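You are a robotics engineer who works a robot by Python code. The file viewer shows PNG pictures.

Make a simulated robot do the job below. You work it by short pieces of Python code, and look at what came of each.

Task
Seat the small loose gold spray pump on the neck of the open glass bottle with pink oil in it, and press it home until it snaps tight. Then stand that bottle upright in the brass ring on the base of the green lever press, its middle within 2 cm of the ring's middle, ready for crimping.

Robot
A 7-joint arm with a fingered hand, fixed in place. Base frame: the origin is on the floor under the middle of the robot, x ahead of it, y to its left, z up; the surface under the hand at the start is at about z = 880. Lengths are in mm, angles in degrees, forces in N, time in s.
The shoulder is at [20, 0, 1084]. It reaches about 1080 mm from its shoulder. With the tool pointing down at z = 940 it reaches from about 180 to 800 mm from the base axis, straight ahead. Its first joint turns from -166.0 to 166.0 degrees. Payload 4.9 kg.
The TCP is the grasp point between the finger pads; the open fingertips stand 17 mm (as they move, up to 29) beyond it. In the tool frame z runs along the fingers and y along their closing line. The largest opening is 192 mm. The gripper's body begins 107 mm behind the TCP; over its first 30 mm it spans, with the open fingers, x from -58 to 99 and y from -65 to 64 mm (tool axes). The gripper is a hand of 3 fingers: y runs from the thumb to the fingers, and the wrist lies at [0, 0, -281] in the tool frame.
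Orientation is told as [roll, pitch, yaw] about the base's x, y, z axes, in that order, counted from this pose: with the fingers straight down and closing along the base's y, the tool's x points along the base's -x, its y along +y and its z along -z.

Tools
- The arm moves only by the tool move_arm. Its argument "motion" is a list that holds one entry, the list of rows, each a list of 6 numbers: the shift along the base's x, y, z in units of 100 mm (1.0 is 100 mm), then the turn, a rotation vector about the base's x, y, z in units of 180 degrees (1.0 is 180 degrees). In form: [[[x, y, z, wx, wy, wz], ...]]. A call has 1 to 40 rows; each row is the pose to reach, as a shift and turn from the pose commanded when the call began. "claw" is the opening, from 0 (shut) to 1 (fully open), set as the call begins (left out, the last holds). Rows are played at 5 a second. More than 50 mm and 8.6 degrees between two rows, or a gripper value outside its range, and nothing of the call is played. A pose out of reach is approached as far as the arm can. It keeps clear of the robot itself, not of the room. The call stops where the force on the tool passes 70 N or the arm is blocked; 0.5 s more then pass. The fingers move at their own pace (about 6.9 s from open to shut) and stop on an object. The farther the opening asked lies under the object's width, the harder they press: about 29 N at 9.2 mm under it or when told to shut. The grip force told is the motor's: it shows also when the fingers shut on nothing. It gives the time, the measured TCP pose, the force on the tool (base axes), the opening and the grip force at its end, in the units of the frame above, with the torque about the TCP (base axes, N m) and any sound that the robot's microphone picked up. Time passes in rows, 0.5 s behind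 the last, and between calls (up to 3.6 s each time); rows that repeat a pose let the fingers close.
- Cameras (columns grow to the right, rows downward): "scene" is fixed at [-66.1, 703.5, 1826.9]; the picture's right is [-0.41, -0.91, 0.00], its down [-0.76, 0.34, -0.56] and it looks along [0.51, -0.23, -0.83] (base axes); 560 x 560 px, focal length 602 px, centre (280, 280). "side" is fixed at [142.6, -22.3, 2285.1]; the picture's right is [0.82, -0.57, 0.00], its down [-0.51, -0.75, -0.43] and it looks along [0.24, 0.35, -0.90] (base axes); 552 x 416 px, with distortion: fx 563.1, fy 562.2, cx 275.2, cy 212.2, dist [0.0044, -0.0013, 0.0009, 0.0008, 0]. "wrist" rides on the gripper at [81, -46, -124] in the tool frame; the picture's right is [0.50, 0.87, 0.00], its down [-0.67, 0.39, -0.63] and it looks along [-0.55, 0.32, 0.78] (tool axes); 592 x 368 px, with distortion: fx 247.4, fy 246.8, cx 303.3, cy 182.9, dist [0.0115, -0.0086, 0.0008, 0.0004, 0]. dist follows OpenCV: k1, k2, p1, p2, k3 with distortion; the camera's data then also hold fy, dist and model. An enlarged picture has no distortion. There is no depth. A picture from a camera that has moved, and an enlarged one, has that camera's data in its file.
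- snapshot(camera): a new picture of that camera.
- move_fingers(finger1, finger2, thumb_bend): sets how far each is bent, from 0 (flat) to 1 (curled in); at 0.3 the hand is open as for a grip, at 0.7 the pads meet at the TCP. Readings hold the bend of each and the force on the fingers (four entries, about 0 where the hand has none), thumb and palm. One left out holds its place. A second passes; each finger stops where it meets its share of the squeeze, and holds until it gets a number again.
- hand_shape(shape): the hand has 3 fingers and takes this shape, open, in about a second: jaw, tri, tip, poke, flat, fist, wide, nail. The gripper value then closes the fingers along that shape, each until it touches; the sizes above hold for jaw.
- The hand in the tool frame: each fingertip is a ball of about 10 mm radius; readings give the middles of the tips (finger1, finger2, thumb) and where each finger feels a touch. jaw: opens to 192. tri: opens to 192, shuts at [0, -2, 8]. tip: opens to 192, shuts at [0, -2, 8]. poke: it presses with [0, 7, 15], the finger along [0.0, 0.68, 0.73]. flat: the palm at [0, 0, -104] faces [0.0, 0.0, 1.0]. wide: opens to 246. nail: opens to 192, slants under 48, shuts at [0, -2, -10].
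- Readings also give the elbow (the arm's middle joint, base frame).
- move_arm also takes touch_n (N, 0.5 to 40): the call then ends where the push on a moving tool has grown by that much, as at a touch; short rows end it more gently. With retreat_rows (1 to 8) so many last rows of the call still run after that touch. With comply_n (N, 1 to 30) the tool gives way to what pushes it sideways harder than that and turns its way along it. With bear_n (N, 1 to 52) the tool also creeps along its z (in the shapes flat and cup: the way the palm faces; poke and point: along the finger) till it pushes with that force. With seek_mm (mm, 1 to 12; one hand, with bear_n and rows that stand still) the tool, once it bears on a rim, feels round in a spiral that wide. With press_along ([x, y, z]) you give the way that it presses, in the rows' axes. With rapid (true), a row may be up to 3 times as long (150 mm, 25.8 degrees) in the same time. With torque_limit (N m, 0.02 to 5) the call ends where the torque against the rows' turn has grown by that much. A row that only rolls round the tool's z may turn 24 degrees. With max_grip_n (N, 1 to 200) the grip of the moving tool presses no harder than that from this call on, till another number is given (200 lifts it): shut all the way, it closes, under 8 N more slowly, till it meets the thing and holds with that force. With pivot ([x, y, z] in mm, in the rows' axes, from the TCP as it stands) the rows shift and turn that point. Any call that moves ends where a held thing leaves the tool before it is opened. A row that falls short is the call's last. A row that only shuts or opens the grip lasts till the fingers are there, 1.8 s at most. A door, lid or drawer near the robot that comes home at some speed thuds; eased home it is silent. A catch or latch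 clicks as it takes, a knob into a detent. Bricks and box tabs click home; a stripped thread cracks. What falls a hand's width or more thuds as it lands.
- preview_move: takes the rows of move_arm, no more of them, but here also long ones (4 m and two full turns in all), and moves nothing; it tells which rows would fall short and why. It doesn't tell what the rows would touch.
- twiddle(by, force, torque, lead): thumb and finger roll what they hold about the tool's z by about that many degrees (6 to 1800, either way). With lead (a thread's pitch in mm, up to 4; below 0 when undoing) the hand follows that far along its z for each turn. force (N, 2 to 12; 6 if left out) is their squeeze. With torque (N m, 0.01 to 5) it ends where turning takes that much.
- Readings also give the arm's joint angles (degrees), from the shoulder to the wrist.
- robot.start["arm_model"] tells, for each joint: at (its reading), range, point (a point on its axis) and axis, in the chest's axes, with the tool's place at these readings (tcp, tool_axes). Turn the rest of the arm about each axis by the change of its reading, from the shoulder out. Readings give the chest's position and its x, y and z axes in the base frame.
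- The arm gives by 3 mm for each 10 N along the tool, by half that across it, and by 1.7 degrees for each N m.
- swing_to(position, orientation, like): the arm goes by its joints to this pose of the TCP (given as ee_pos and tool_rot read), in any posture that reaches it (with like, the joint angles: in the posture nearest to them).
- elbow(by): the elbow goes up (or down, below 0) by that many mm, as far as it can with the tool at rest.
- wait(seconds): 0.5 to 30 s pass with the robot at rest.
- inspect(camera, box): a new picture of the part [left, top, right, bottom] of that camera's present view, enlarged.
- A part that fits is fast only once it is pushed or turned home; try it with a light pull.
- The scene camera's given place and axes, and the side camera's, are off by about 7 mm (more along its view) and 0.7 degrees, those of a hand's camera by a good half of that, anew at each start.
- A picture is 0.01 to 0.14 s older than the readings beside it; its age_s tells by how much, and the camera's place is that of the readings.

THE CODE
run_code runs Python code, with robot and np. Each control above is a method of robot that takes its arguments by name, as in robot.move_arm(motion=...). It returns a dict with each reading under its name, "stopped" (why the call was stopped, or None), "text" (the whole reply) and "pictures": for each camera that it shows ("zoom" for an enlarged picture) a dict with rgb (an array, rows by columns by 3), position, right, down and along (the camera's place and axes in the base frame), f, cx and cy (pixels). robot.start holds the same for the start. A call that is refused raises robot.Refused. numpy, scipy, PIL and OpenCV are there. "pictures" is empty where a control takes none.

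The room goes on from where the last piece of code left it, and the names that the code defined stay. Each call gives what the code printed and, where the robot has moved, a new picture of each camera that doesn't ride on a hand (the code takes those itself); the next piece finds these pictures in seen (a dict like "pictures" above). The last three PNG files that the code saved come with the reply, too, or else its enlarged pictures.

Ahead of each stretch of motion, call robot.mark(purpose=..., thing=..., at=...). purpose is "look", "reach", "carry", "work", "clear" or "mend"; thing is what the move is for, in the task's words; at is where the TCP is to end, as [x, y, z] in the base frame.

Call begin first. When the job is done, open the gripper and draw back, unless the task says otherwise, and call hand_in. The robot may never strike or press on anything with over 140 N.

Request:
begin()

```text
The code runs in /workdir/runs/start0.
time_s: 0.0
ee_pos: [600.2, 5.4, 1175.0]
tool_rot: [-0.1, 0.0, 0.0]
ft_force: [0.2, 0.2, 0.3]
ft_torque: [0.02, -0.01, -0.02]
opening: 191.7
finger_force: 0.2
shape: jaw
bend: [0.3, 0.3, 0.3]
finger forces: [0.1, 0.0, 0.0, 0.0, 0.1, 0.0]
fingertips: [[91.2, 53.1, 8.1], [-90.8, 53.9, 8.3], [0.7, -106.4, 7.7]]
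joint angles: [-7.3, 19.3, -0.5, 70.8, 0.0, 90.5, -82.7]
elbow: [172.8, 19.2, 1411.0]
chest position: [0.5, -0.1, 1083.4]
chest axes: [[1.0, 0.0, -0.0001], [0.0, 1.0, 0.0], [0.0001, 0.0, 1.0]]
at 0 s; pictures: scene, side
```

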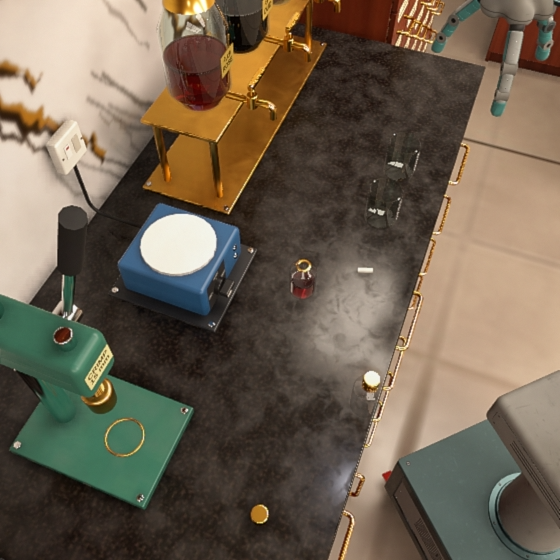

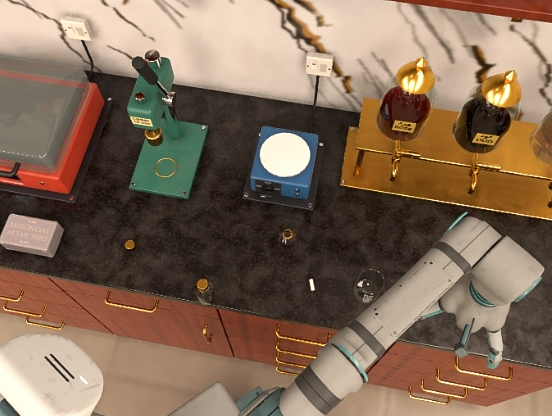

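```python
print(robot.start.keys())
print(robot.start['arm_model'])
for k,v in robot.start['pictures'].items():
    print(k,{a:b for a,b in v.items() if a!='rgb'})
z1=robot.inspect(camera='scene',box=[265,240,345,320])
z2=robot.inspect(camera='scene',box=[335,350,415,430])
z3=robot.inspect(camera='scene',box=[220,475,300,555])
print(z1['text']); print({a:b for a,b in z1['pictures']['zoom'].items() if a!='rgb'}, z1['pictures']['zoom']['rgb'].shape)
```

```text
dict_keys(['stopped', 'text', 'time_s', 'ee_pos', 'tool_rot', 'ft_force', 'ft_torque', 'opening', 'finger_force', 'shape', 'bend', 'finger forces', 'fingertips', 'joint angles', 'elbow', 'chest position', 'chest axes', 'pictures', 'arm_model'])
{'at': [-7.31, 19.27, -0.54, 70.8, 0.0, 90.47, -82.68], 'range': [[-164.0, 164.0], [-84.0, 118.0], [-26.0, 95.0], [2.0, 147.0], [-164.0, 164.0], [-115.0, 115.0], [-172.0, 172.0]], 'point': [[19.9, 0.0, -173.2], [19.9, 0.0, 0.2], [79.1, 7.6, 171.0], [173.9, 19.7, 329.5], [307.3, 36.8, 370.3], [600.1, 5.6, 372.7], [600.1, 5.6, 302.7]], 'axis': [[0.0001, 0.0, -1.0], [-0.1273, 0.9919, 0.0], [-0.1273, 0.9919, 0.0], [-0.1273, 0.9919, 0.0], [0.9918, 0.1273, 0.0083], [-0.1273, 0.9919, 0.0], [0.0001, 0.0, -1.0]], 'slides': [False, False, False, False, False, False, False], 'tcp': [600.1, 5.6, 91.5], 'tool_axes': [[-1.0, 0.0001, -0.0001], [0.0001, 1.0, 0.0], [0.0001, 0.0, -1.0]]}
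scene {'position': array([ -66.1,  703.5, 1826.9]), 'right': array([-0.4088, -0.9126,  0.    ]), 'down': array([-0.7575,  0.3393, -0.5578]), 'along': array([ 0.509, -0.228, -0.83 ]), 'f': 601.6, 'cx': 280.0, 'cy': 280.0, 'age_s': 0.033}
wrist {'position': array([ 519.7,  -40.7, 1298.9]), 'right': array([-0.4993,  0.8664, -0.    ]), 'down': array([0.6721, 0.3874, 0.6309]), 'along': array([ 0.5466,  0.315 , -0.7759]), 'f': 247.4, 'cx': 303.3, 'cy': 182.9, 'fy': 246.8, 'dist': array([ 0.0115, -0.0086,  0.0008,  0.0004,  0.    ]), 'model': 'radial', 'age_s': 0.026}
side {'position': array([ 142.6,  -22.3, 2285.1]), 'right': array([ 0.8245, -0.5659,  0.    ]), 'down': array([-0.5116, -0.7453, -0.4276]), 'along': array([ 0.242 ,  0.3525, -0.904 ]), 'f': 563.1, 'cx': 275.2, 'cy': 212.2, 'fy': 562.2, 'dist': array([ 0.0044, -0.0013,  0.0009,  0.0008,  0.    ]), 'model': 'radial', 'age_s': 0.033}
7.00 times; it has an f, cx and cy of its own
{'position': array([ -66.1,  703.5, 1826.9]), 'right': array([-0.4088, -0.9126,  0.    ]), 'down': array([-0.7575,  0.3393, -0.5578]), 'along': array([ 0.509, -0.228, -0.83 ]), 'f': 4211.2, 'cx': 105.0, 'cy': 280.0, 'age_s': 0.033} (560, 560, 3)
at 0 s; pictures: 002_zoom.png, 003_zoom.png, 004_zoom.png
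```

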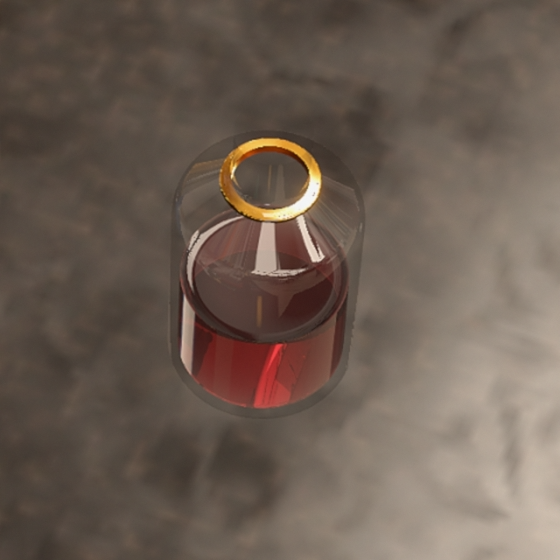

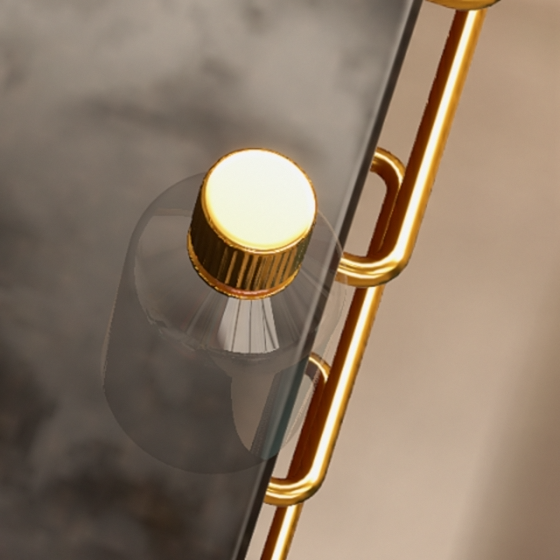

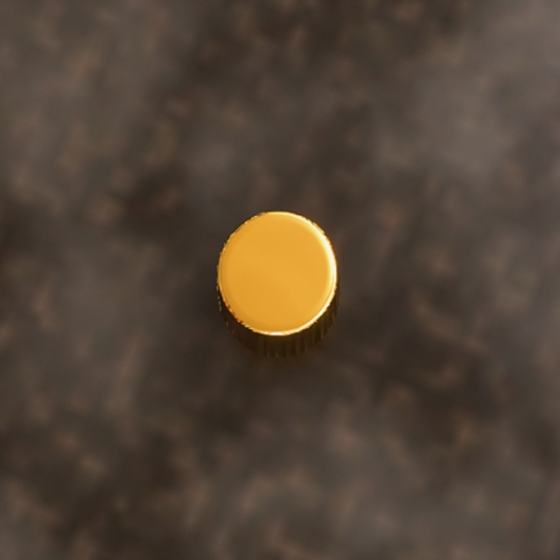

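```python
s1=robot.inspect(camera='side',box=[262,212,312,262])
s2=robot.inspect(camera='side',box=[179,266,229,316])
s3=robot.inspect(camera='side',box=[105,220,155,270])
for s in (s1,s2,s3): print({a:b for a,b in s['pictures']['zoom'].items() if a!='rgb'}, s['pictures']['zoom']['rgb'].shape)
```

```text
{'position': array([ 142.6,  -22.3, 2285.1]), 'right': array([ 0.8245, -0.5659,  0.    ]), 'down': array([-0.5116, -0.7453, -0.4276]), 'along': array([ 0.242 ,  0.3525, -0.904 ]), 'f': 4697.9, 'cx': 177.4, 'cy': 1.3, 'age_s': 0.033} (417, 552, 3)
{'position': array([ 142.6,  -22.3, 2285.1]), 'right': array([ 0.8245, -0.5659,  0.    ]), 'down': array([-0.5116, -0.7453, -0.4276]), 'along': array([ 0.242 ,  0.3525, -0.904 ]), 'f': 4690.2, 'cx': 869.3, 'cy': -448.7, 'age_s': 0.033} (417, 552, 3)
{'position': array([ 142.6,  -22.3, 2285.1]), 'right': array([ 0.8245, -0.5659,  0.    ]), 'down': array([-0.5116, -0.7453, -0.4276]), 'along': array([ 0.242 ,  0.3525, -0.904 ]), 'f': 4690.2, 'cx': 1485.6, 'cy': -65.0, 'age_s': 0.033} (417, 552, 3)
at 0 s; pictures: 005_zoom.png, 006_zoom.png, 007_zoom.png
```

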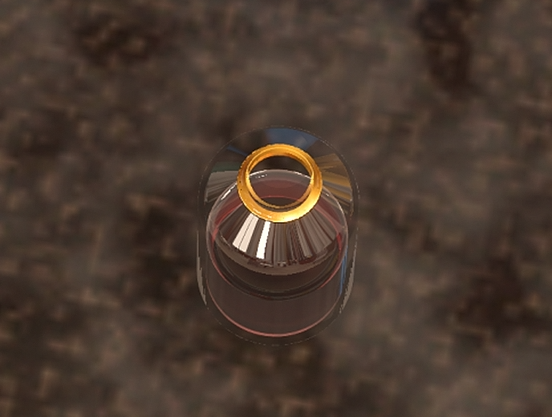

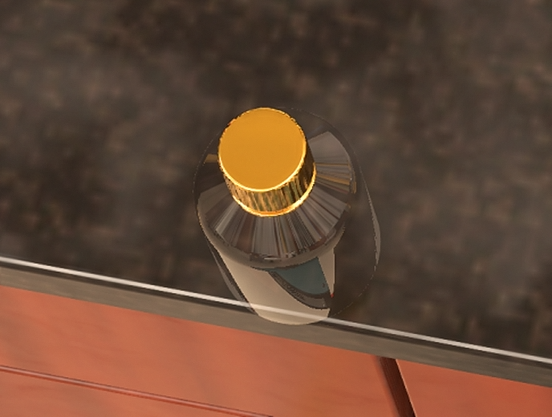

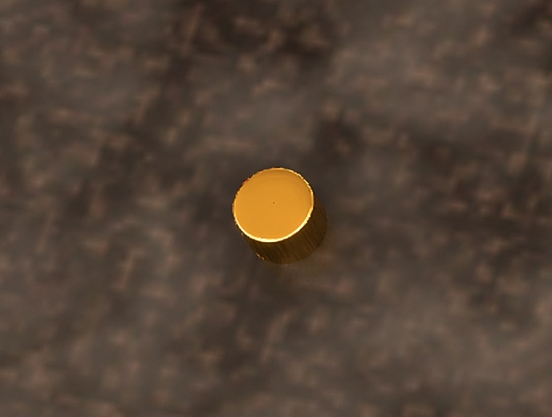

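```python
from PIL import Image
p1=robot.inspect(camera='scene',box=[0,290,220,510])
p2=robot.inspect(camera='side',box=[90,40,250,210])
w0=robot.snapshot(camera='wrist')
Image.fromarray(p1['pictures']['zoom']['rgb']).save('a.png')
Image.fromarray(p2['pictures']['zoom']['rgb']).save('b.png')
Image.fromarray(w0['pictures']['wrist']['rgb']).save('c.png')
for s in (p1,p2): print({a:b for a,b in s['pictures']['zoom'].items() if a!='rgb'}, s['pictures']['zoom']['rgb'].shape)
```

```text
{'position': array([ -66.1,  703.5, 1826.9]), 'right': array([-0.4088, -0.9126,  0.    ]), 'down': array([-0.7575,  0.3393, -0.5578]), 'along': array([ 0.509, -0.228, -0.83 ]), 'f': 1531.3, 'cx': 712.7, 'cy': -25.5, 'age_s': 0.033} (560, 560, 3)
{'position': array([ 142.6,  -22.3, 2285.1]), 'right': array([ 0.8245, -0.5659,  0.    ]), 'down': array([-0.5116, -0.7453, -0.4276]), 'along': array([ 0.242 ,  0.3525, -0.904 ]), 'f': 1378.4, 'cx': 533.6, 'cy': 422.6, 'age_s': 0.033} (417, 552, 3)
at 0 s; pictures: a.png, b.png, c.png
```

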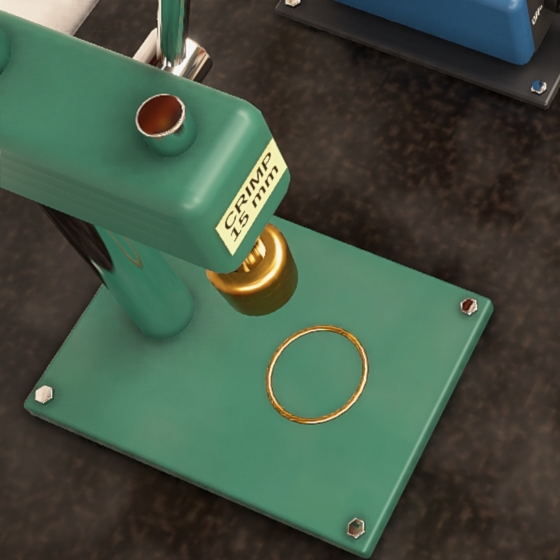

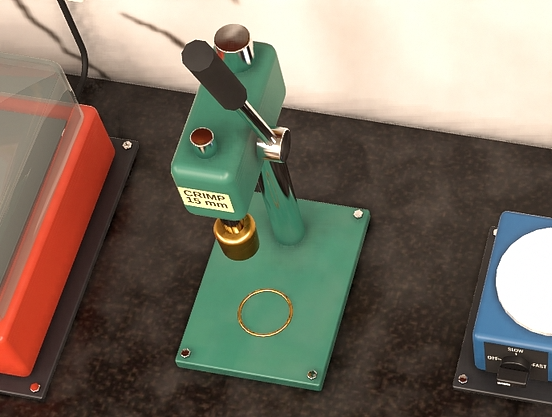

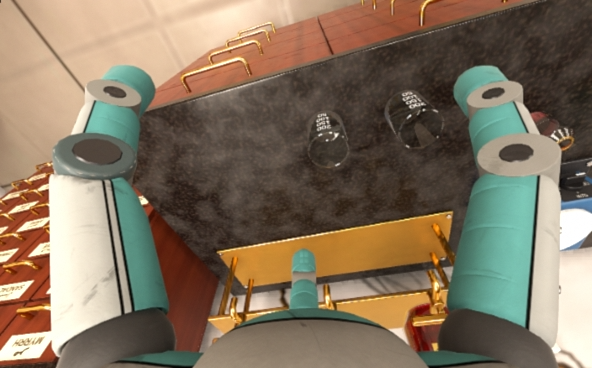

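```python
import cv2
def Z(r): return r['pictures']['zoom']
def ray(c,u,v):
    if 'dist' in c:
        K=np.array([[c['f'],0,c['cx']],[0,c.get('fy',c['f']),c['cy']],[0,0,1]])
        x,y=cv2.undistortPoints(np.array([[[u,v]]],float),K,np.array(c['dist'],float))[0,0]
    else:
        x,y=(u-c['cx'])/c['f'],(v-c['cy'])/c['f']
    d=np.array(c['along'])+x*np.array(c['right'])+y*np.array(c['down'])
    return np.array(c['position'],float),d/np.linalg.norm(d)
def proj(c,P):
    P=np.atleast_2d(np.array(P,float))-c['position']
    X=np.stack([P@c['right'],P@c['down'],P@c['along']],1)
    if 'dist' in c:
        K=np.array([[c['f'],0,c['cx']],[0,c.get('fy',c['f']),c['cy']],[0,0,1]])
        return cv2.projectPoints(X,np.zeros(3),np.zeros(3),K,np.array(c['dist'],float))[0][:,0]
    return np.stack([c['cx']+c['f']*X[:,0]/X[:,2],c['cy']+c['f']*X[:,1]/X[:,2]],1)
def tri(*obs):
    A=np.zeros((3,3));b=np.zeros(3);R=[]
    for c,u,v in obs:
        o,d=ray(c,u,v);M=np.eye(3)-np.outer(d,d);A+=M;b+=M@o;R.append((o,M))
    P=np.linalg.solve(A,b)
    return P.round(1),[round(float(np.linalg.norm(M@(P-o))),1) for o,M in R]
def onz(c,u,v,z):
    o,d=ray(c,u,v);return (o+d*(z-o[2])/d[2]).round(1)
print('neck',tri((Z(z1),270.5,179),(Z(s1),279,181)))
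print('cap2 top',tri((Z(z2),259,199),(Z(s2),262,149)))
print('pump top',tri((Z(z3),277.5,273),(Z(s3),273,205)))
print('ring',tri((Z(p1),317.5,374),(Z(p2),265.5,312.5)))
print('bolt FR',tri((Z(p1),469,306),(Z(p2),312,374)))
print('bolt FL',tri((Z(p1),356,527),(Z(p2),185,353)))
print('tube top',tri((Z(p1),160.5,115),(Z(p2),201.5,137)))
print('die',tri((Z(p1),256,277),(Z(p2),238,241)))
print('label',tri((Z(p1),273,139),(Z(p2),230,194)),tri((Z(p1),215,229),(Z(p2),177,187)),tri((Z(p1),232,255),(Z(p2),183,206)))
```

```text
neck (array([479.7, 419.7, 967.5]), [7.6, 7.6])
cap2 top (array([232.1, 422. , 990.8]), [5.6, 5.6])
pump top (array([137.3, 648.4, 914.6]), [4.8, 4.8])
ring (array([330.3, 796.6, 913.6]), [6.3, 6.3])
bolt FR (array([333.3, 697.4, 915.5]), [6.5, 6.5])
bolt FL (array([230. , 800. , 919.1]), [5.1, 5.1])
tube top (array([ 329. ,  794.6, 1242.7]), [5.8, 5.8])
die (array([ 328.9,  796.4, 1065.7]), [5.4, 5.4])
label (array([ 326.9,  757.1, 1196.4]), [6.8, 6.8]) (array([ 290.1,  791.5, 1199.4]), [5.3, 5.3]) (array([ 289. ,  790.8, 1171.1]), [4.4, 4.4])
at 0 s; pictures: none, as the robot has not moved
```

```python
h1=robot.inspect(camera='scene',box=[420,0,560,140])
h2=robot.inspect(camera='side',box=[420,260,540,380])
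h3=robot.inspect(camera='wrist',box=[0,0,592,368])
for s in (h1,h2,h3): print({a:b for a,b in Z(s).items() if a!='rgb'}, Z(s)['rgb'].shape)
from scipy.spatial.transform import Rotation as Rot
R0=np.diag([-1.,1,-1])
def Rof(rpy): return Rot.from_euler('xyz',rpy,degrees=True).as_matrix()@R0
def tips(r): return np.array(r['ee_pos'])+np.array(r['fingertips'])@Rof(r['tool_rot']).T
T=tips(robot.start);print(T)
for s in (h1,h2,h3): print(proj(Z(s),T))
print(h3['text'], h3.keys())
```

```text
{'position': array([ -66.1,  703.5, 1826.9]), 'right': array([-0.4088, -0.9126,  0.    ]), 'down': array([-0.7575,  0.3393, -0.5578]), 'along': array([ 0.509, -0.228, -0.83 ]), 'f': 2406.4, 'cx': -560.0, 'cy': 1120.0, 'age_s': 0.033} (560, 560, 3)
{'position': array([ 142.6,  -22.3, 2285.1]), 'right': array([ 0.8245, -0.5659,  0.    ]), 'down': array([-0.5116, -0.7453, -0.4276]), 'along': array([ 0.242 ,  0.3525, -0.904 ]), 'f': 1957.4, 'cx': -428.5, 'cy': -165.9, 'age_s': 0.033} (417, 552, 3)
{'position': array([ 519.7,  -40.7, 1298.9]), 'right': array([-0.4993,  0.8664, -0.    ]), 'down': array([0.6721, 0.3874, 0.6309]), 'along': array([ 0.5466,  0.315 , -0.7759]), 'f': 244.0, 'cx': 304.3, 'cy': 186.0, 'age_s': 0.026} (373, 592, 3)
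[[ 509.           58.48578196 1166.8073354 ]
 [ 691.           59.28543168 1166.60593944]
 [ 599.5        -101.01327697 1167.48571467]]
[[301.38070277 422.46383195]
 [ 60.16778908 176.02297786]
 [479.7069023  198.99944431]]
[[ 16.35977067 234.09196657]
 [249.21171414  62.62825463]
 [325.80883415 376.30911533]]
[[478.45256669  86.58759468]
 [305.4754509  261.41560686]
 [126.77177571  84.53075416]]
0.99 times; it has an f, cx and cy of its own dict_keys(['stopped', 'text', '0.99 times; it has an f, cx and cy of its own', 'pictures'])
at 0 s; pictures: 011_zoom.png, 012_zoom.png, 013_zoom.png
```

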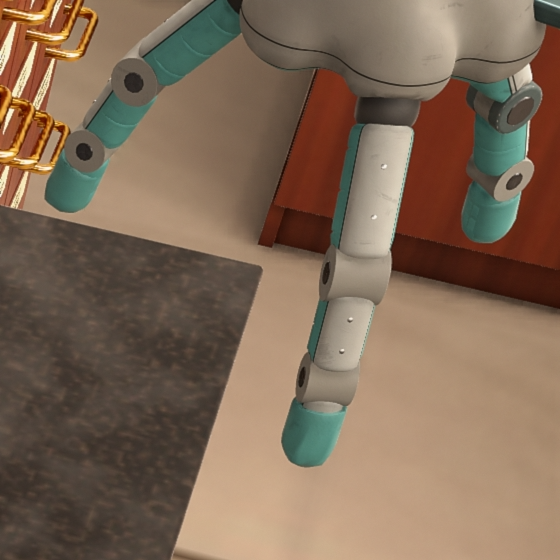

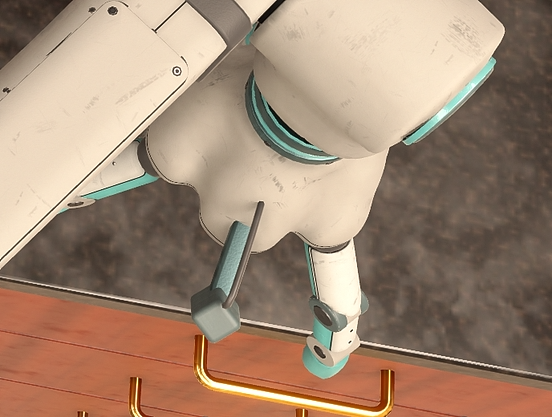

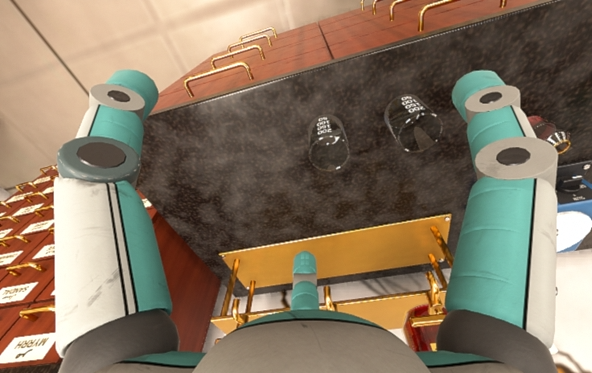

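```python
q1=robot.inspect(camera='scene',box=[100,170,270,340])
q2=robot.inspect(camera='side',box=[230,100,400,228])
q3=robot.inspect(camera='wrist',box=[280,70,592,264])
```

```text
at 0 s; pictures: 014_zoom.png, 015_zoom.png, 016_zoom.png
```

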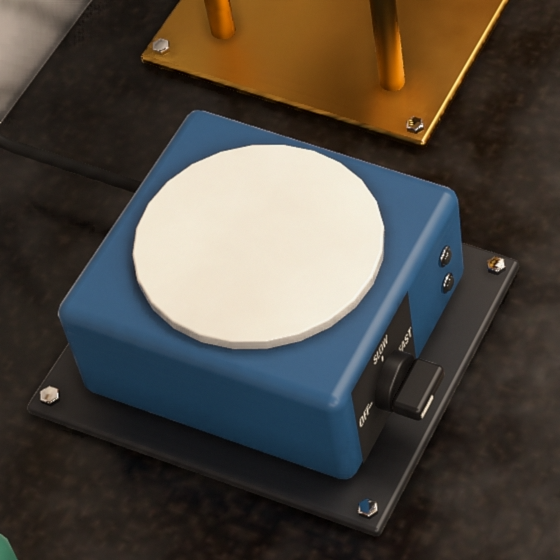

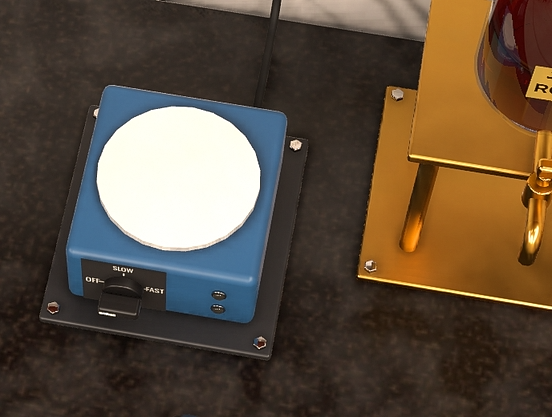

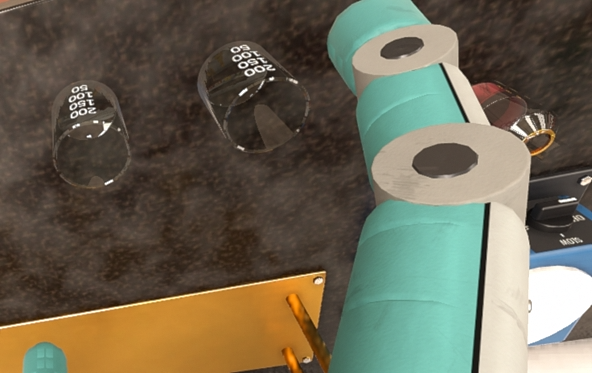

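```python
q4=robot.inspect(camera='scene',box=[280,120,460,300])
q5=robot.inspect(camera='side',box=[270,220,410,325])
```

```text
at 0 s; pictures: 017_zoom.png, 018_zoom.png
```

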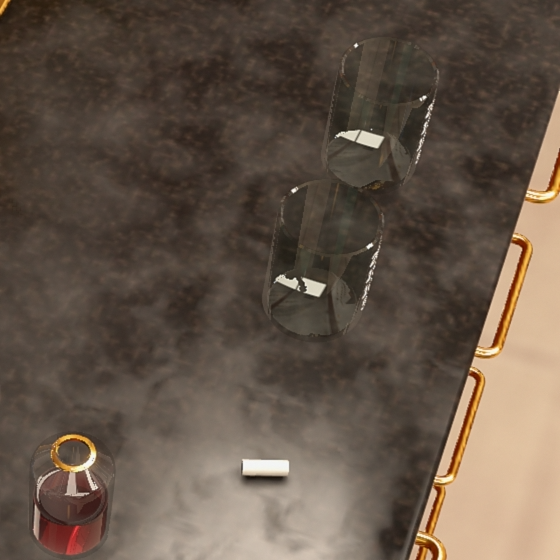

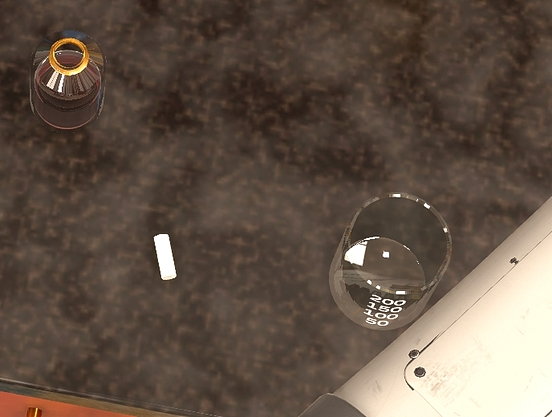

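```python
from scipy.optimize import least_squares
OBS=[]
def ob(name,cam,c,u,v,sig=1.5): OBS.append((name,cam,c,u,v,sig))
for n,a,b in [('neck',(z1,270.5,179),(s1,279,181)),('cap2',(z2,259,199),(s2,262,149)),('pump',(z3,277.5,273),(s3,273,205)),
 ('ring',(p1,317.5,374),(p2,265.5,312.5)),('bFR',(p1,469,306),(p2,312,374)),('bFL',(p1,356,527),(p2,185,353)),('tube',(p1,160.5,115),(p2,201.5,137)),
 ('hFL',(q1,368,508),(q2,53,307)),('hFR',(q1,496,264),(q2,260.5,342.5)),('gFL',(q1,415,124),(q2,370.5,266)),('gBL',(q1,161,45),(q2,397.5,94)),
 ('plate',(q1,259,243),(q2,178.5,175.5)),('bar',(q4,265,467),(q5,165,257)),('beak',(q4,332,217),(q5,398,242))]:
    ob(n,'scene',Z(a[0]),a[1],a[2]);ob(n,'side',Z(b[0]),b[1],b[2])
ob('neck','wrist',Z(q3),540,142,2);ob('gFL','wrist',Z(q3),318,280.5,1);ob('gBL','wrist',Z(q3),307,360,1.5);ob('hFL','wrist',Z(q3),585,181,2)
KN={'t0':T[0],'t1':T[1],'t2':T[2]}
ob('t0','scene',Z(h1),307,441,3);ob('t1','scene',Z(h1),67,191,3);ob('t2','scene',Z(h1),488,217,3);ob('t2','side',Z(h2),322,362,3)
ob('t1','wrist',Z(h3),305,261.5,1.5);ob('t0','wrist',Z(h3),474,88,4);ob('t2','wrist',Z(h3),135,89,4)
def corr(c,p):
    M=np.stack([c['right'],c['down'],c['along']],1)
    M2=M@Rot.from_rotvec(np.radians(p[3:6])).as_matrix()
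    d=dict(c);d['position']=np.array(c['position'])+M@p[:3];d['right'],d['down'],d['along']=M2[:,0],M2[:,1],M2[:,2];return d
CAMS=['scene','side','wrist']
SIG={'scene':np.array([5,5,9,.5,.5,.5]),'side':np.array([5,5,9,.5,.5,.5]),'wrist':np.array([3,3,4,.3,.3,.3])}
def BA(verbose=True):
    global CP,PT
    names=sorted({o[0] for o in OBS}-set(KN))
    x0=np.concatenate([np.zeros(18)]+[tri(*[(o[2],o[3],o[4]) for o in OBS if o[0]==n])[0] for n in names])
    def unpack(x):
        cp={c:x[6*i:6*i+6] for i,c in enumerate(CAMS)}
        pt={n:x[18+3*i:21+3*i] for i,n in enumerate(names)};pt.update(KN);return cp,pt
    def res(x):
        cp,pt=unpack(x);r=[cp[c]/SIG[c] for c in CAMS]
        for n,cam,c,u,v,s in OBS: r.append((proj(corr(c,cp[cam]),pt[n])[0]-[u,v])/s)
        return np.concatenate(r)
    s=least_squares(res,x0,loss='soft_l1',f_scale=2);CP,PT=unpack(s.x)
    cov=np.linalg.inv(s.jac.T@s.jac);sd=np.sqrt(np.diag(cov))
    if verbose:
        for c in CAMS: print(c,CP[c].round(2))
        for i,n in enumerate(names): print(n,PT[n].round(1),sd[18+3*i:21+3*i].round(1))
        r=res(s.x)[18:].reshape(-1,2)
        print([(o[0],o[1],e.round(1).tolist()) for o,e in zip(OBS,r) if abs(e).max()>1.5])
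BA()
def C(cam,r): 
    p=r['pictures'] if 'pictures' in r else r
    return corr(p['zoom'] if 'zoom' in p else p[cam],CP[cam])
```

```text
scene [ 1.29 -1.29 -0.69  0.21 -0.15 -0.34]
side [ 0.58  0.11  5.43 -0.5   0.11  0.08]
wrist [-0.35 -0.41 -3.25  0.03  0.05  0.05]
bFL [233.4 797.7 901.6] [3.4 4.1 5.1]
bFR [337.  693.2 901.3] [3.1 3.5 4.5]
bar [472.3 285.8 886.9] [2.  2.  2.9]
beak [576.6 194.  967.8] [1.8 1.6 2.5]
cap2 [234.6 415.1 983.4] [2.3 2.4 2.6]
gBL [847.  599.8 894.1] [3.1 3.1 3.3]
gFL [721.3 474.9 892.8] [2.3 2.6 2.7]
hFL [475.6 596.2 892.1] [2.5 3.  3. ]
hFR [600.6 469.8 892.6] [2.5 2.5 3.3]
neck [483.  413.5 960.4] [1.8 2.2 2.2]
plate [607.5 602.5 974.4] [2.7 2.9 3.2]
pump [139.4 643.2 900.5] [3.  3.4 3.5]
ring [334.4 794.  896.9] [3.4 4.  4.9]
tube [ 333.   792.7 1231.5] [3.1 3.7 3.8]
[]
at 0 s; pictures: none, as the robot has not moved
```

```python
def circ(P,r,n=90):
    a=np.linspace(0,2*np.pi,n);return np.array(P,float)+np.stack([r*np.cos(a),r*np.sin(a),0*a],1)
def overlay(c,curves,sc=1,crop=None):
    im=cv2.resize(np.ascontiguousarray(c['rgb']),None,fx=sc,fy=sc,interpolation=cv2.INTER_CUBIC)
    cols=[(0,255,0),(0,255,255),(255,0,255),(255,255,255),(80,80,255)]
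    for i,cu in enumerate(curves):
        for p in proj(c,cu)*sc:
            if np.all(np.abs(p)<1e4): cv2.circle(im,(int(round(p[0]-.5)),int(round(p[1]-.5))),1,cols[i%5],-1)
    return im
def side_by(ims,name):
    h=max(i.shape[0] for i in ims)
    Image.fromarray(np.concatenate([np.pad(i,((0,h-i.shape[0]),(0,0),(0,0))) for i in ims],1)).save(name)
N=PT['neck'];cu=[circ(N,12.7,30),circ([N[0],N[1],881],24.5,40),circ([N[0],N[1],941],24.5,40)]
side_by([overlay(C('scene',z1),cu),overlay(C('side',s1),cu)],'a.png')
P=PT['pump'];cu=[circ(P,13,30),circ(P-[0,0,22],13,30)]
side_by([overlay(C('scene',z3),cu),overlay(C('side',s3),cu)],'b.png')
d1=robot.inspect(camera='scene',box=[60,360,160,460]);d2=robot.inspect(camera='side',box=[120,110,200,185])
G=PT['ring'];cu=[circ(G,31,40),circ([G[0]-.5,G[1]-.5,1025],21,30),circ([G[0]-.5,G[1]-.5,1060],21,30)]
side_by([overlay(C('scene',d1),cu),overlay(C('side',d2),cu)],'c.png')
```

```text
at 0 s; pictures: a.png, b.png, c.png
```

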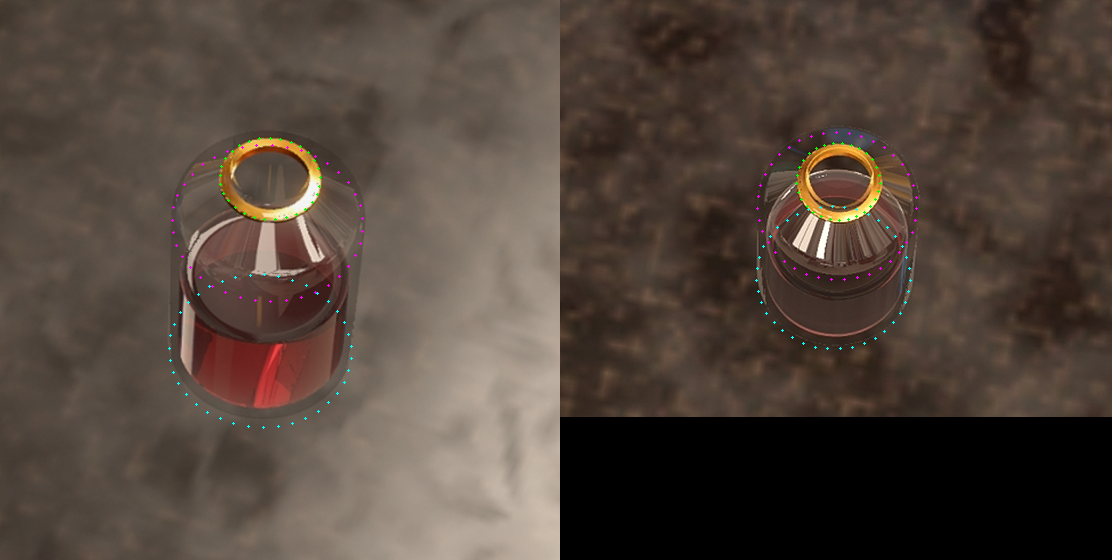

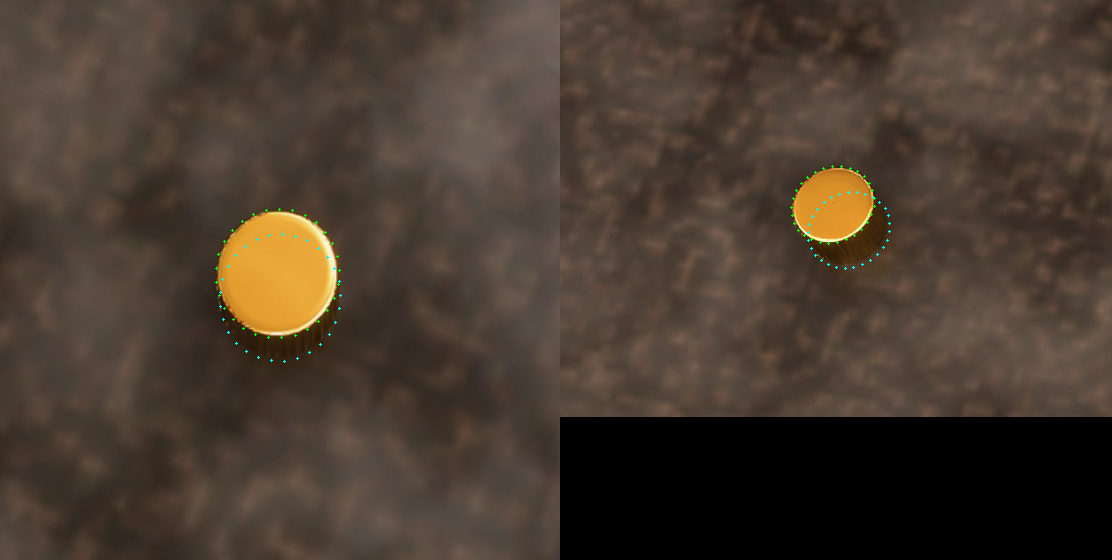

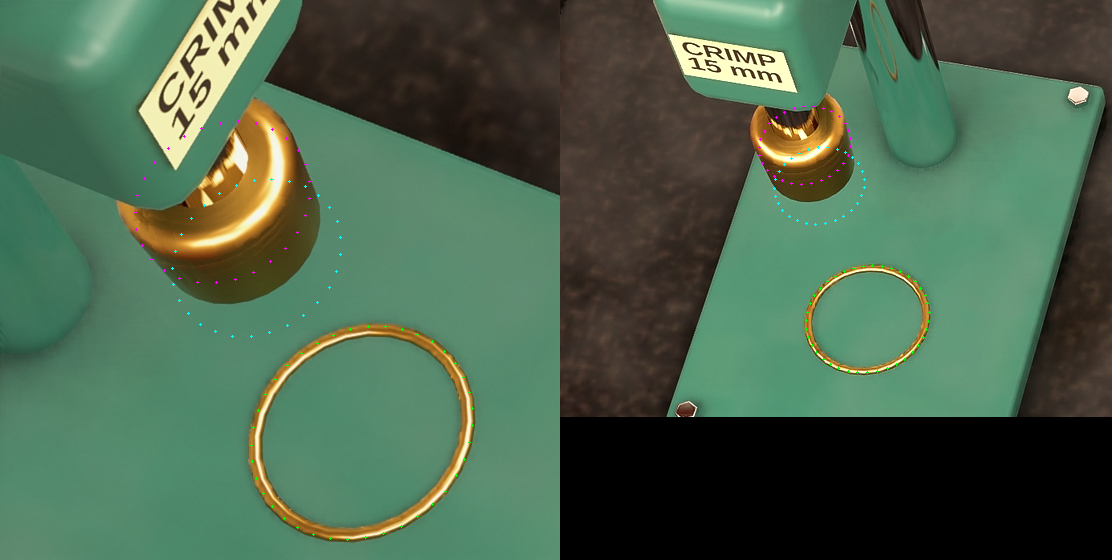

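```python
cs=corr(robot.start['pictures']['scene'],CP['scene']);cd=corr(robot.start['pictures']['side'],CP['side'])
print('lever top',tri((cs,72,215),(C('side',p2),196,54)))
print('lever grip low',tri((cs,69.5,266),(C('side',p2),234,99)))
print('head low front corners',tri((C('scene',d1),165,205),(C('side',d2),132,96)))
# finger2 joints
def onplane(c,u,v,P0,n):
    o,d=ray(c,u,v);return o+d*((P0-o)@n)/(d@n)
E=np.array(robot.start['ee_pos']);rad=np.array([.866,.5,0]);n=np.array([-.5,.866,0])
for nm,(u,v),off in [('mid',(133,82),13),('dist',(84,151),12),('tip',(67,191),0)]:
    Q=onplane(C('scene',h1),u,v,E+n*off,n)-E;print(nm,round(Q@rad,1),round(-Q[2],1))
from scipy.spatial.transform import Slerp
from scipy.interpolate import BSpline
def plan(p0,Ra,pts,Rb=None,step=42,astep=7.5,rot_span=(0,1),ramp=3,nmin=2):
    """smooth path (quadratic B-spline through control pts), rows relative to p0,Ra"""
    cp=np.array([p0]+list(pts),float);k=min(2,len(cp)-1)
    kn=np.r_[[0]*k,np.linspace(0,1,len(cp)-k+1),[1]*k]
    u=np.linspace(0,1,600);X=BSpline(kn,cp,k)(u)
    L=np.r_[0,np.cumsum(np.linalg.norm(np.diff(X,axis=0),axis=1))]
    fr=L/L[-1] if L[-1]>1e-6 else u
    rv=np.zeros(3) if Rb is None else Rot.from_matrix(Rb@Ra.T).as_rotvec(degrees=True)
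    a=np.clip((fr-rot_span[0])/(rot_span[1]-rot_span[0]),0,1)
    cost=np.r_[0,np.cumsum(np.maximum(np.diff(L)/step,np.diff(a)*np.linalg.norm(rv)/astep))]
    for n in range(nmin,200):
        i=np.arange(n);w=np.minimum(1,np.minimum(i+1,n-i)/ramp)
        if w.sum()>=cost[-1]:break
    s=np.cumsum(w)/w.sum()*cost[-1]
    Pp=np.stack([np.interp(s,cost,X[:,j]) for j in range(3)],1);aa=np.interp(s,cost,a)
    return [[*((p-cp[0])/100).tolist(),*(rv*b/180).tolist()] for p,b in zip(Pp,aa)]
def show(r): print(r['text'])
cmdP=np.array(robot.start['ee_pos'],float);cmdR=Rof([0,0,0])
hover=np.array([139.4,643.2,975.]);Rp=Rof([0,0,-120])
rows=plan(cmdP,cmdR,[[330,400,1150],[139.4,643.2,1070],hover],Rp,rot_span=(0,.9))
print(len(rows));show(robot.preview_move(motion=[rows]))
```

```text
lever top (array([ 337.2,  731.2, 1405.7]), [0.6, 0.6])
lever grip low (array([ 363.5,  756.2, 1304.8]), [1.4, 1.4])
head low front corners (array([ 296.2,  794.9, 1135.5]), [2.6, 2.6])
mid 85.3 -59.4
dist 99.3 -20.8
tip 106.8 8.8
23
every row is in reach
fingertips at the last pose, as now bent (base frame): [[231.0, 696.0, 967.0], [140.0, 538.0, 967.0], [48.0, 696.0, 967.0]]
at 0 s; pictures: scene, side
```

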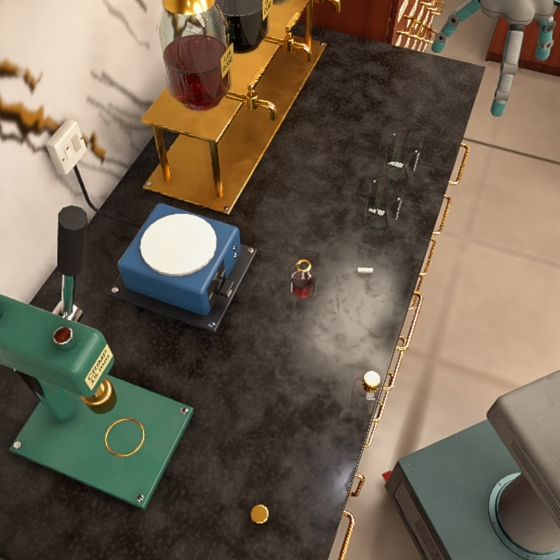

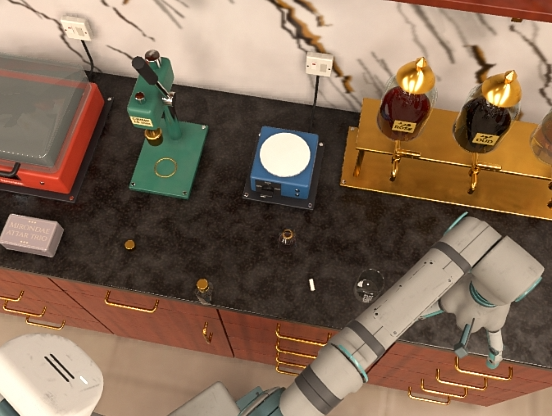

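```python
LOG=[]
def go(rows,**kw):
    global cmdP,cmdR,last
    r=robot.move_arm(motion=[rows],**kw);last=r;LOG.append(r)
    if r['stopped'] or any(k in kw for k in('bear_n','comply_n','pivot')):
        cmdP=np.array(r['ee_pos'],float);cmdR=Rof(r['tool_rot'])
    else:
        cmdP=cmdP+np.array(rows[-1][:3])*100;cmdR=Rot.from_rotvec(np.array(rows[-1][3:])*180,degrees=True).as_matrix()@cmdR
    print(r['text']);print('stopped:',r['stopped'],'cmd',cmdP.round(1));return r
robot.mark(purpose='reach',thing='small loose gold spray pump',at=[139,643,903])
r=go(rows,claw=0.29)
w1=robot.snapshot(camera='wrist');c=C('wrist',w1)
uv=proj(c,PT['pump'])[0];print(uv,{a:b for a,b in w1['pictures']['wrist'].items() if a!='rgb'})
Image.fromarray(c['rgb']).resize((1184,736),Image.BICUBIC).save('a.png')
w1z=robot.inspect(camera='wrist',box=[int(uv[0]-56),int(uv[1]-35),int(uv[0]+56),int(uv[1]+35)])
P=PT['pump']
Image.fromarray(overlay(C('wrist',w1z),[circ(P,12.7,30),circ(P-[0,0,20],12.7,30)],2)).save('b.png')
```

```text
time_s: 5.1
ee_pos: [140.2, 640.1, 971.8]
tool_rot: [0.0, 0.0, -120.0]
ft_force: [0.6, 0.2, -0.1]
ft_torque: [0.0, -0.01, -0.03]
opening: 56.5
finger_force: 0.1
shape: jaw
bend: [0.59, 0.59, 0.58]
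finger forces: [0.1, 0.1, 0.1, 0.1, 0.1, 0.0]
fingertips: [[31.0, 19.0, 6.5], [-31.5, 17.9, 7.6], [0.3, -38.2, 7.3]]
joint angles: [-85.4, 30.2, 9.1, 70.0, 0.0, 70.7, 115.4]
elbow: [39.4, 233.7, 1357.4]
joints allow a turn about the tool's z of: [50.0, -280.0]
chest position: [0.4, -0.0, 1083.4]
chest axes: [[1.0, 0.0, 0.0], [0.0, 1.0, -0.0001], [0.0, 0.0001, 1.0]]
stopped: None cmd [139.4 643.2 975. ]
[302.63878381 122.41088564] {'position': array([ 139.8,  733.3, 1093.3]), 'right': array([1.0e+00, 5.0e-04, 1.1e-03]), 'down': array([-4.000e-04, -7.754e-01,  6.315e-01]), 'along': array([ 0.0012, -0.6315, -0.7754]), 'f': 247.4, 'cx': 303.3, 'cy': 182.9, 'fy': 246.8, 'dist': array([ 0.0115, -0.0086,  0.0008,  0.0004,  0.    ]), 'model': 'radial', 'age_s': 0.03}
at 5 s; pictures: scene, side, a.png, b.png
```

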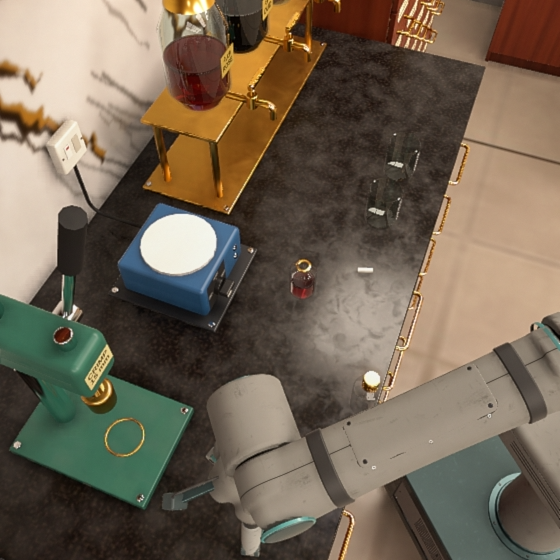

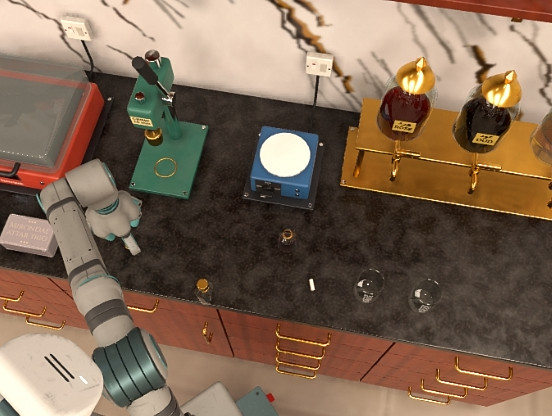

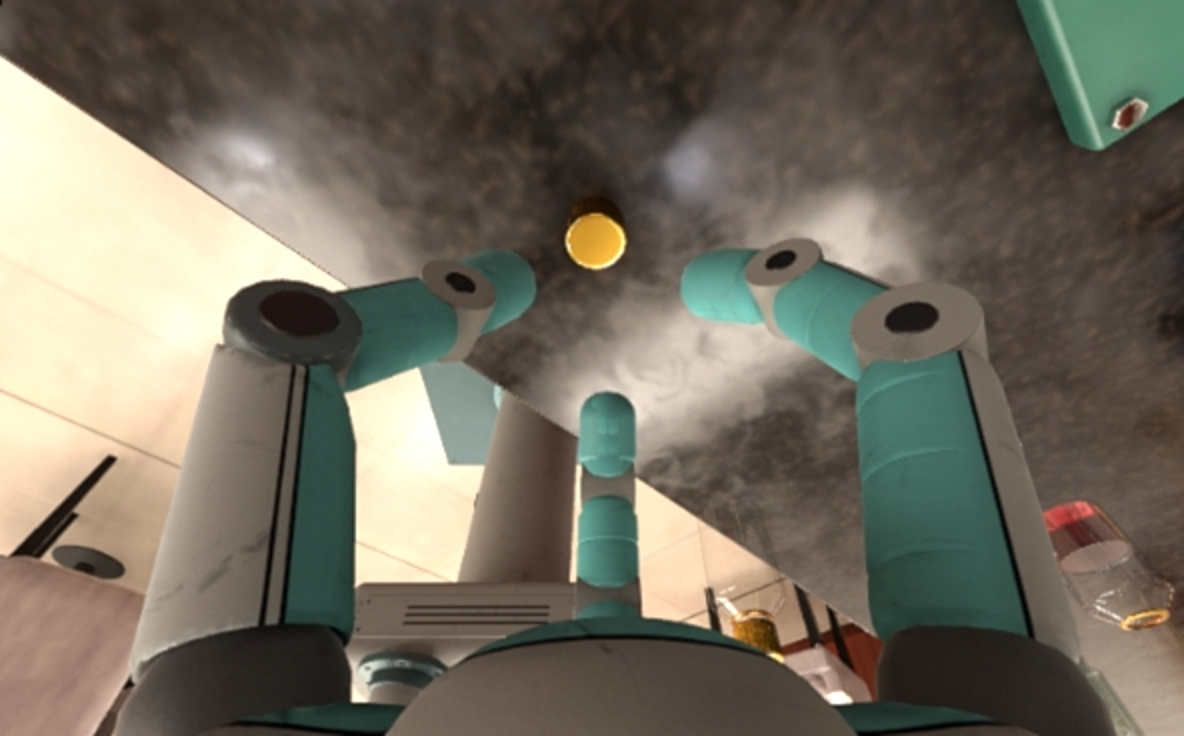

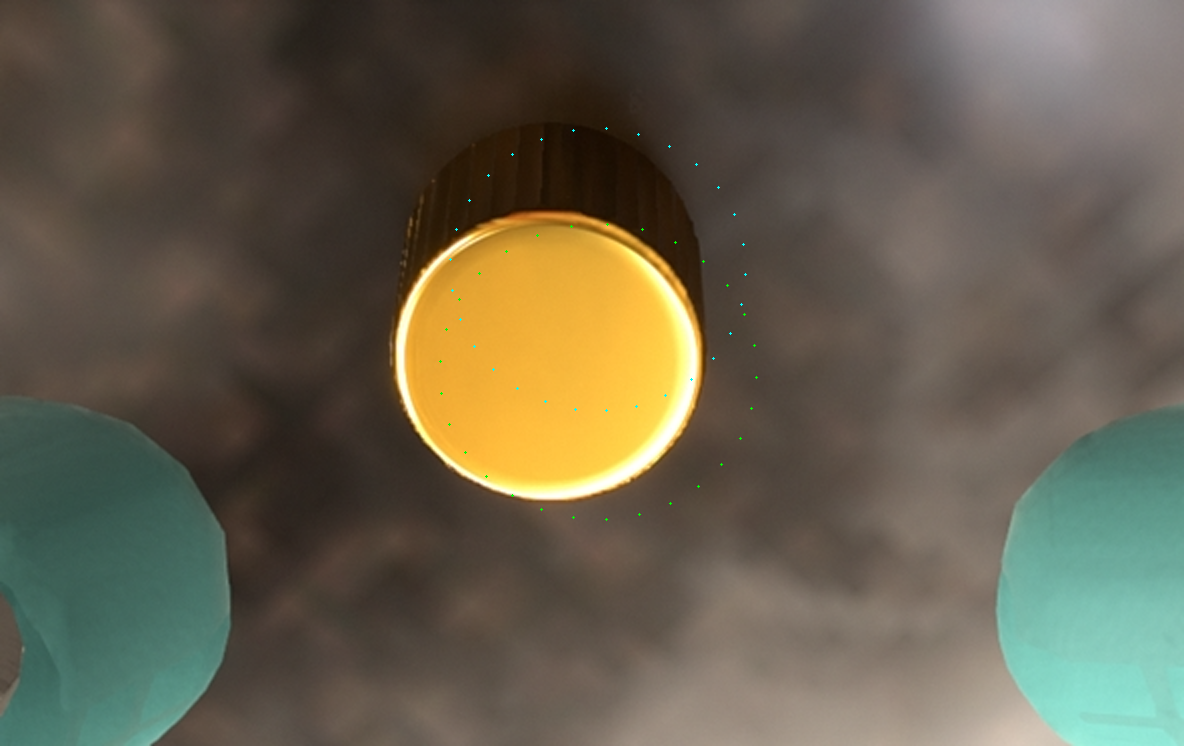

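```python
w2a=robot.inspect(camera='wrist',box=[246,87,358,157])
w2b=robot.inspect(camera='wrist',box=[492,20,592,82])
w2c=robot.inspect(camera='wrist',box=[460,245,592,327])
for s in (w1z,w2a,w2b,w2c): print({a:b for a,b in Z(s).items() if a!='rgb'})
print(w1['text'])
```

```text
{'position': array([ 139.8,  733.3, 1093.3]), 'right': array([1.0e+00, 5.0e-04, 1.1e-03]), 'down': array([-4.000e-04, -7.754e-01,  6.315e-01]), 'along': array([ 0.0012, -0.6315, -0.7754]), 'f': 1308.5, 'cx': 302.7, 'cy': 509.4, 'age_s': 0.03}
{'position': array([ 139.8,  733.3, 1093.3]), 'right': array([1.0e+00, 5.0e-04, 1.1e-03]), 'down': array([-4.000e-04, -7.754e-01,  6.315e-01]), 'along': array([ 0.0012, -0.6315, -0.7754]), 'f': 1308.5, 'cx': 302.7, 'cy': 509.4, 'age_s': 0.03}
{'position': array([ 139.8,  733.3, 1093.3]), 'right': array([1.0e+00, 5.0e-04, 1.1e-03]), 'down': array([-4.000e-04, -7.754e-01,  6.315e-01]), 'along': array([ 0.0012, -0.6315, -0.7754]), 'f': 1423.7, 'cx': -1081.8, 'cy': 951.4, 'age_s': 0.03}
{'position': array([ 139.8,  733.3, 1093.3]), 'right': array([1.0e+00, 5.0e-04, 1.1e-03]), 'down': array([-4.000e-04, -7.754e-01,  6.315e-01]), 'along': array([ 0.0012, -0.6315, -0.7754]), 'f': 1095.2, 'cx': -690.1, 'cy': -270.4, 'age_s': 0.03}
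taken
at 5 s; pictures: 027_zoom.png, 028_zoom.png, 029_zoom.png
```

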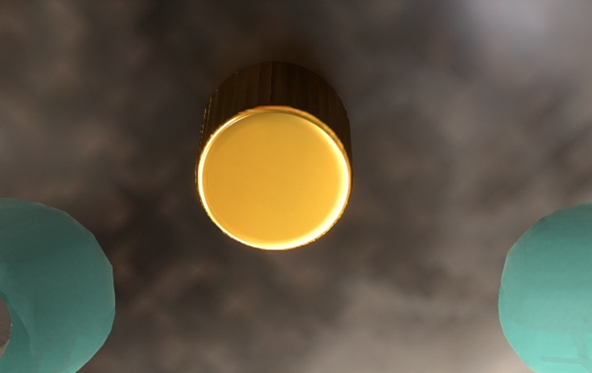

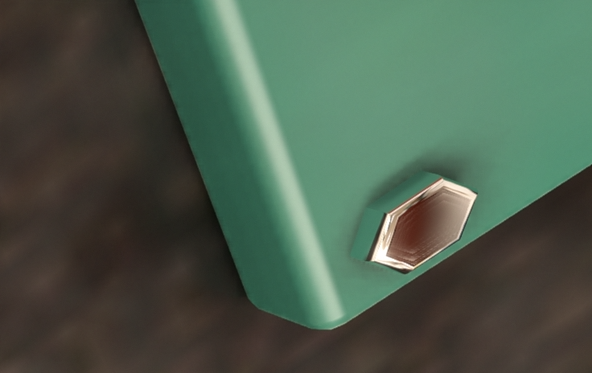

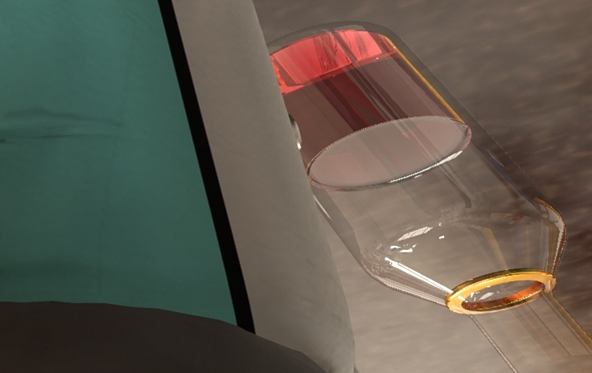

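```python
r=robot.wait(seconds=0.5);show(r)
w3=robot.inspect(camera='wrist',box=[246,87,358,157]);print({a:b for a,b in Z(w3).items() if a!='rgb'})
w3b=robot.inspect(camera='wrist',box=[492,20,592,82])
w3c=robot.inspect(camera='wrist',box=[460,245,592,327])
am=robot.start['arm_model']
def FK(q):
    M=np.eye(4);pts=[]
    for a0,a,p,ax in zip(am['at'],q,am['point'],am['axis']):
        pts.append((M@np.r_[p,1])[:3]+robot.start['chest position'])
        Rm=Rot.from_rotvec(np.array(ax)*np.radians(a-a0)).as_matrix();H=np.eye(4);H[:3,:3]=Rm;H[:3,3]=np.array(p)-Rm@p;M=M@H
    return (M@np.r_[am['tcp'],1])[:3]+robot.start['chest position'],np.array(pts)
print(FK(r['joint angles'])[0],FK(last['joint angles'])[0])
```

```text
time_s: 5.6
ee_pos: [140.4, 640.0, 971.6]
tool_rot: [0.0, 0.0, -119.9]
ft_force: [0.2, 0.8, 1.0]
mean force: [-0.09, -0.43, 0.07]
ft_torque: [0.0, -0.05, 0.02]
opening: 56.5
finger_force: 0.0
shape: jaw
bend: [0.59, 0.59, 0.58]
finger forces: [0.0, 0.0, 0.0, 0.0, 0.1, 0.1]
fingertips: [[31.0, 19.0, 6.5], [-31.5, 17.9, 7.6], [0.3, -38.2, 7.3]]
joint angles: [-85.4, 30.2, 9.1, 70.0, 0.0, 70.6, 115.4]
elbow: [40.8, 233.5, 1355.4]
chest position: [0.4, -0.0, 1083.4]
chest axes: [[1.0, 0.0, 0.0], [0.0, 1.0, -0.0001], [0.0, 0.0001, 1.0]]
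{'position': array([ 140. ,  733. , 1093.2]), 'right': array([1.e+00, 7.e-04, 8.e-04]), 'down': array([ 1.000e-04, -7.760e-01,  6.307e-01]), 'along': array([ 0.0011, -0.6307, -0.776 ]), 'f': 1308.5, 'cx': 302.7, 'cy': 509.4, 'age_s': 0.041}
[140.37471791 639.77373738 971.81427805] [140.33538451 639.28451231 971.81382461]
at 6 s; pictures: scene, side, 031_zoom.png, 032_zoom.png, 033_zoom.png
```

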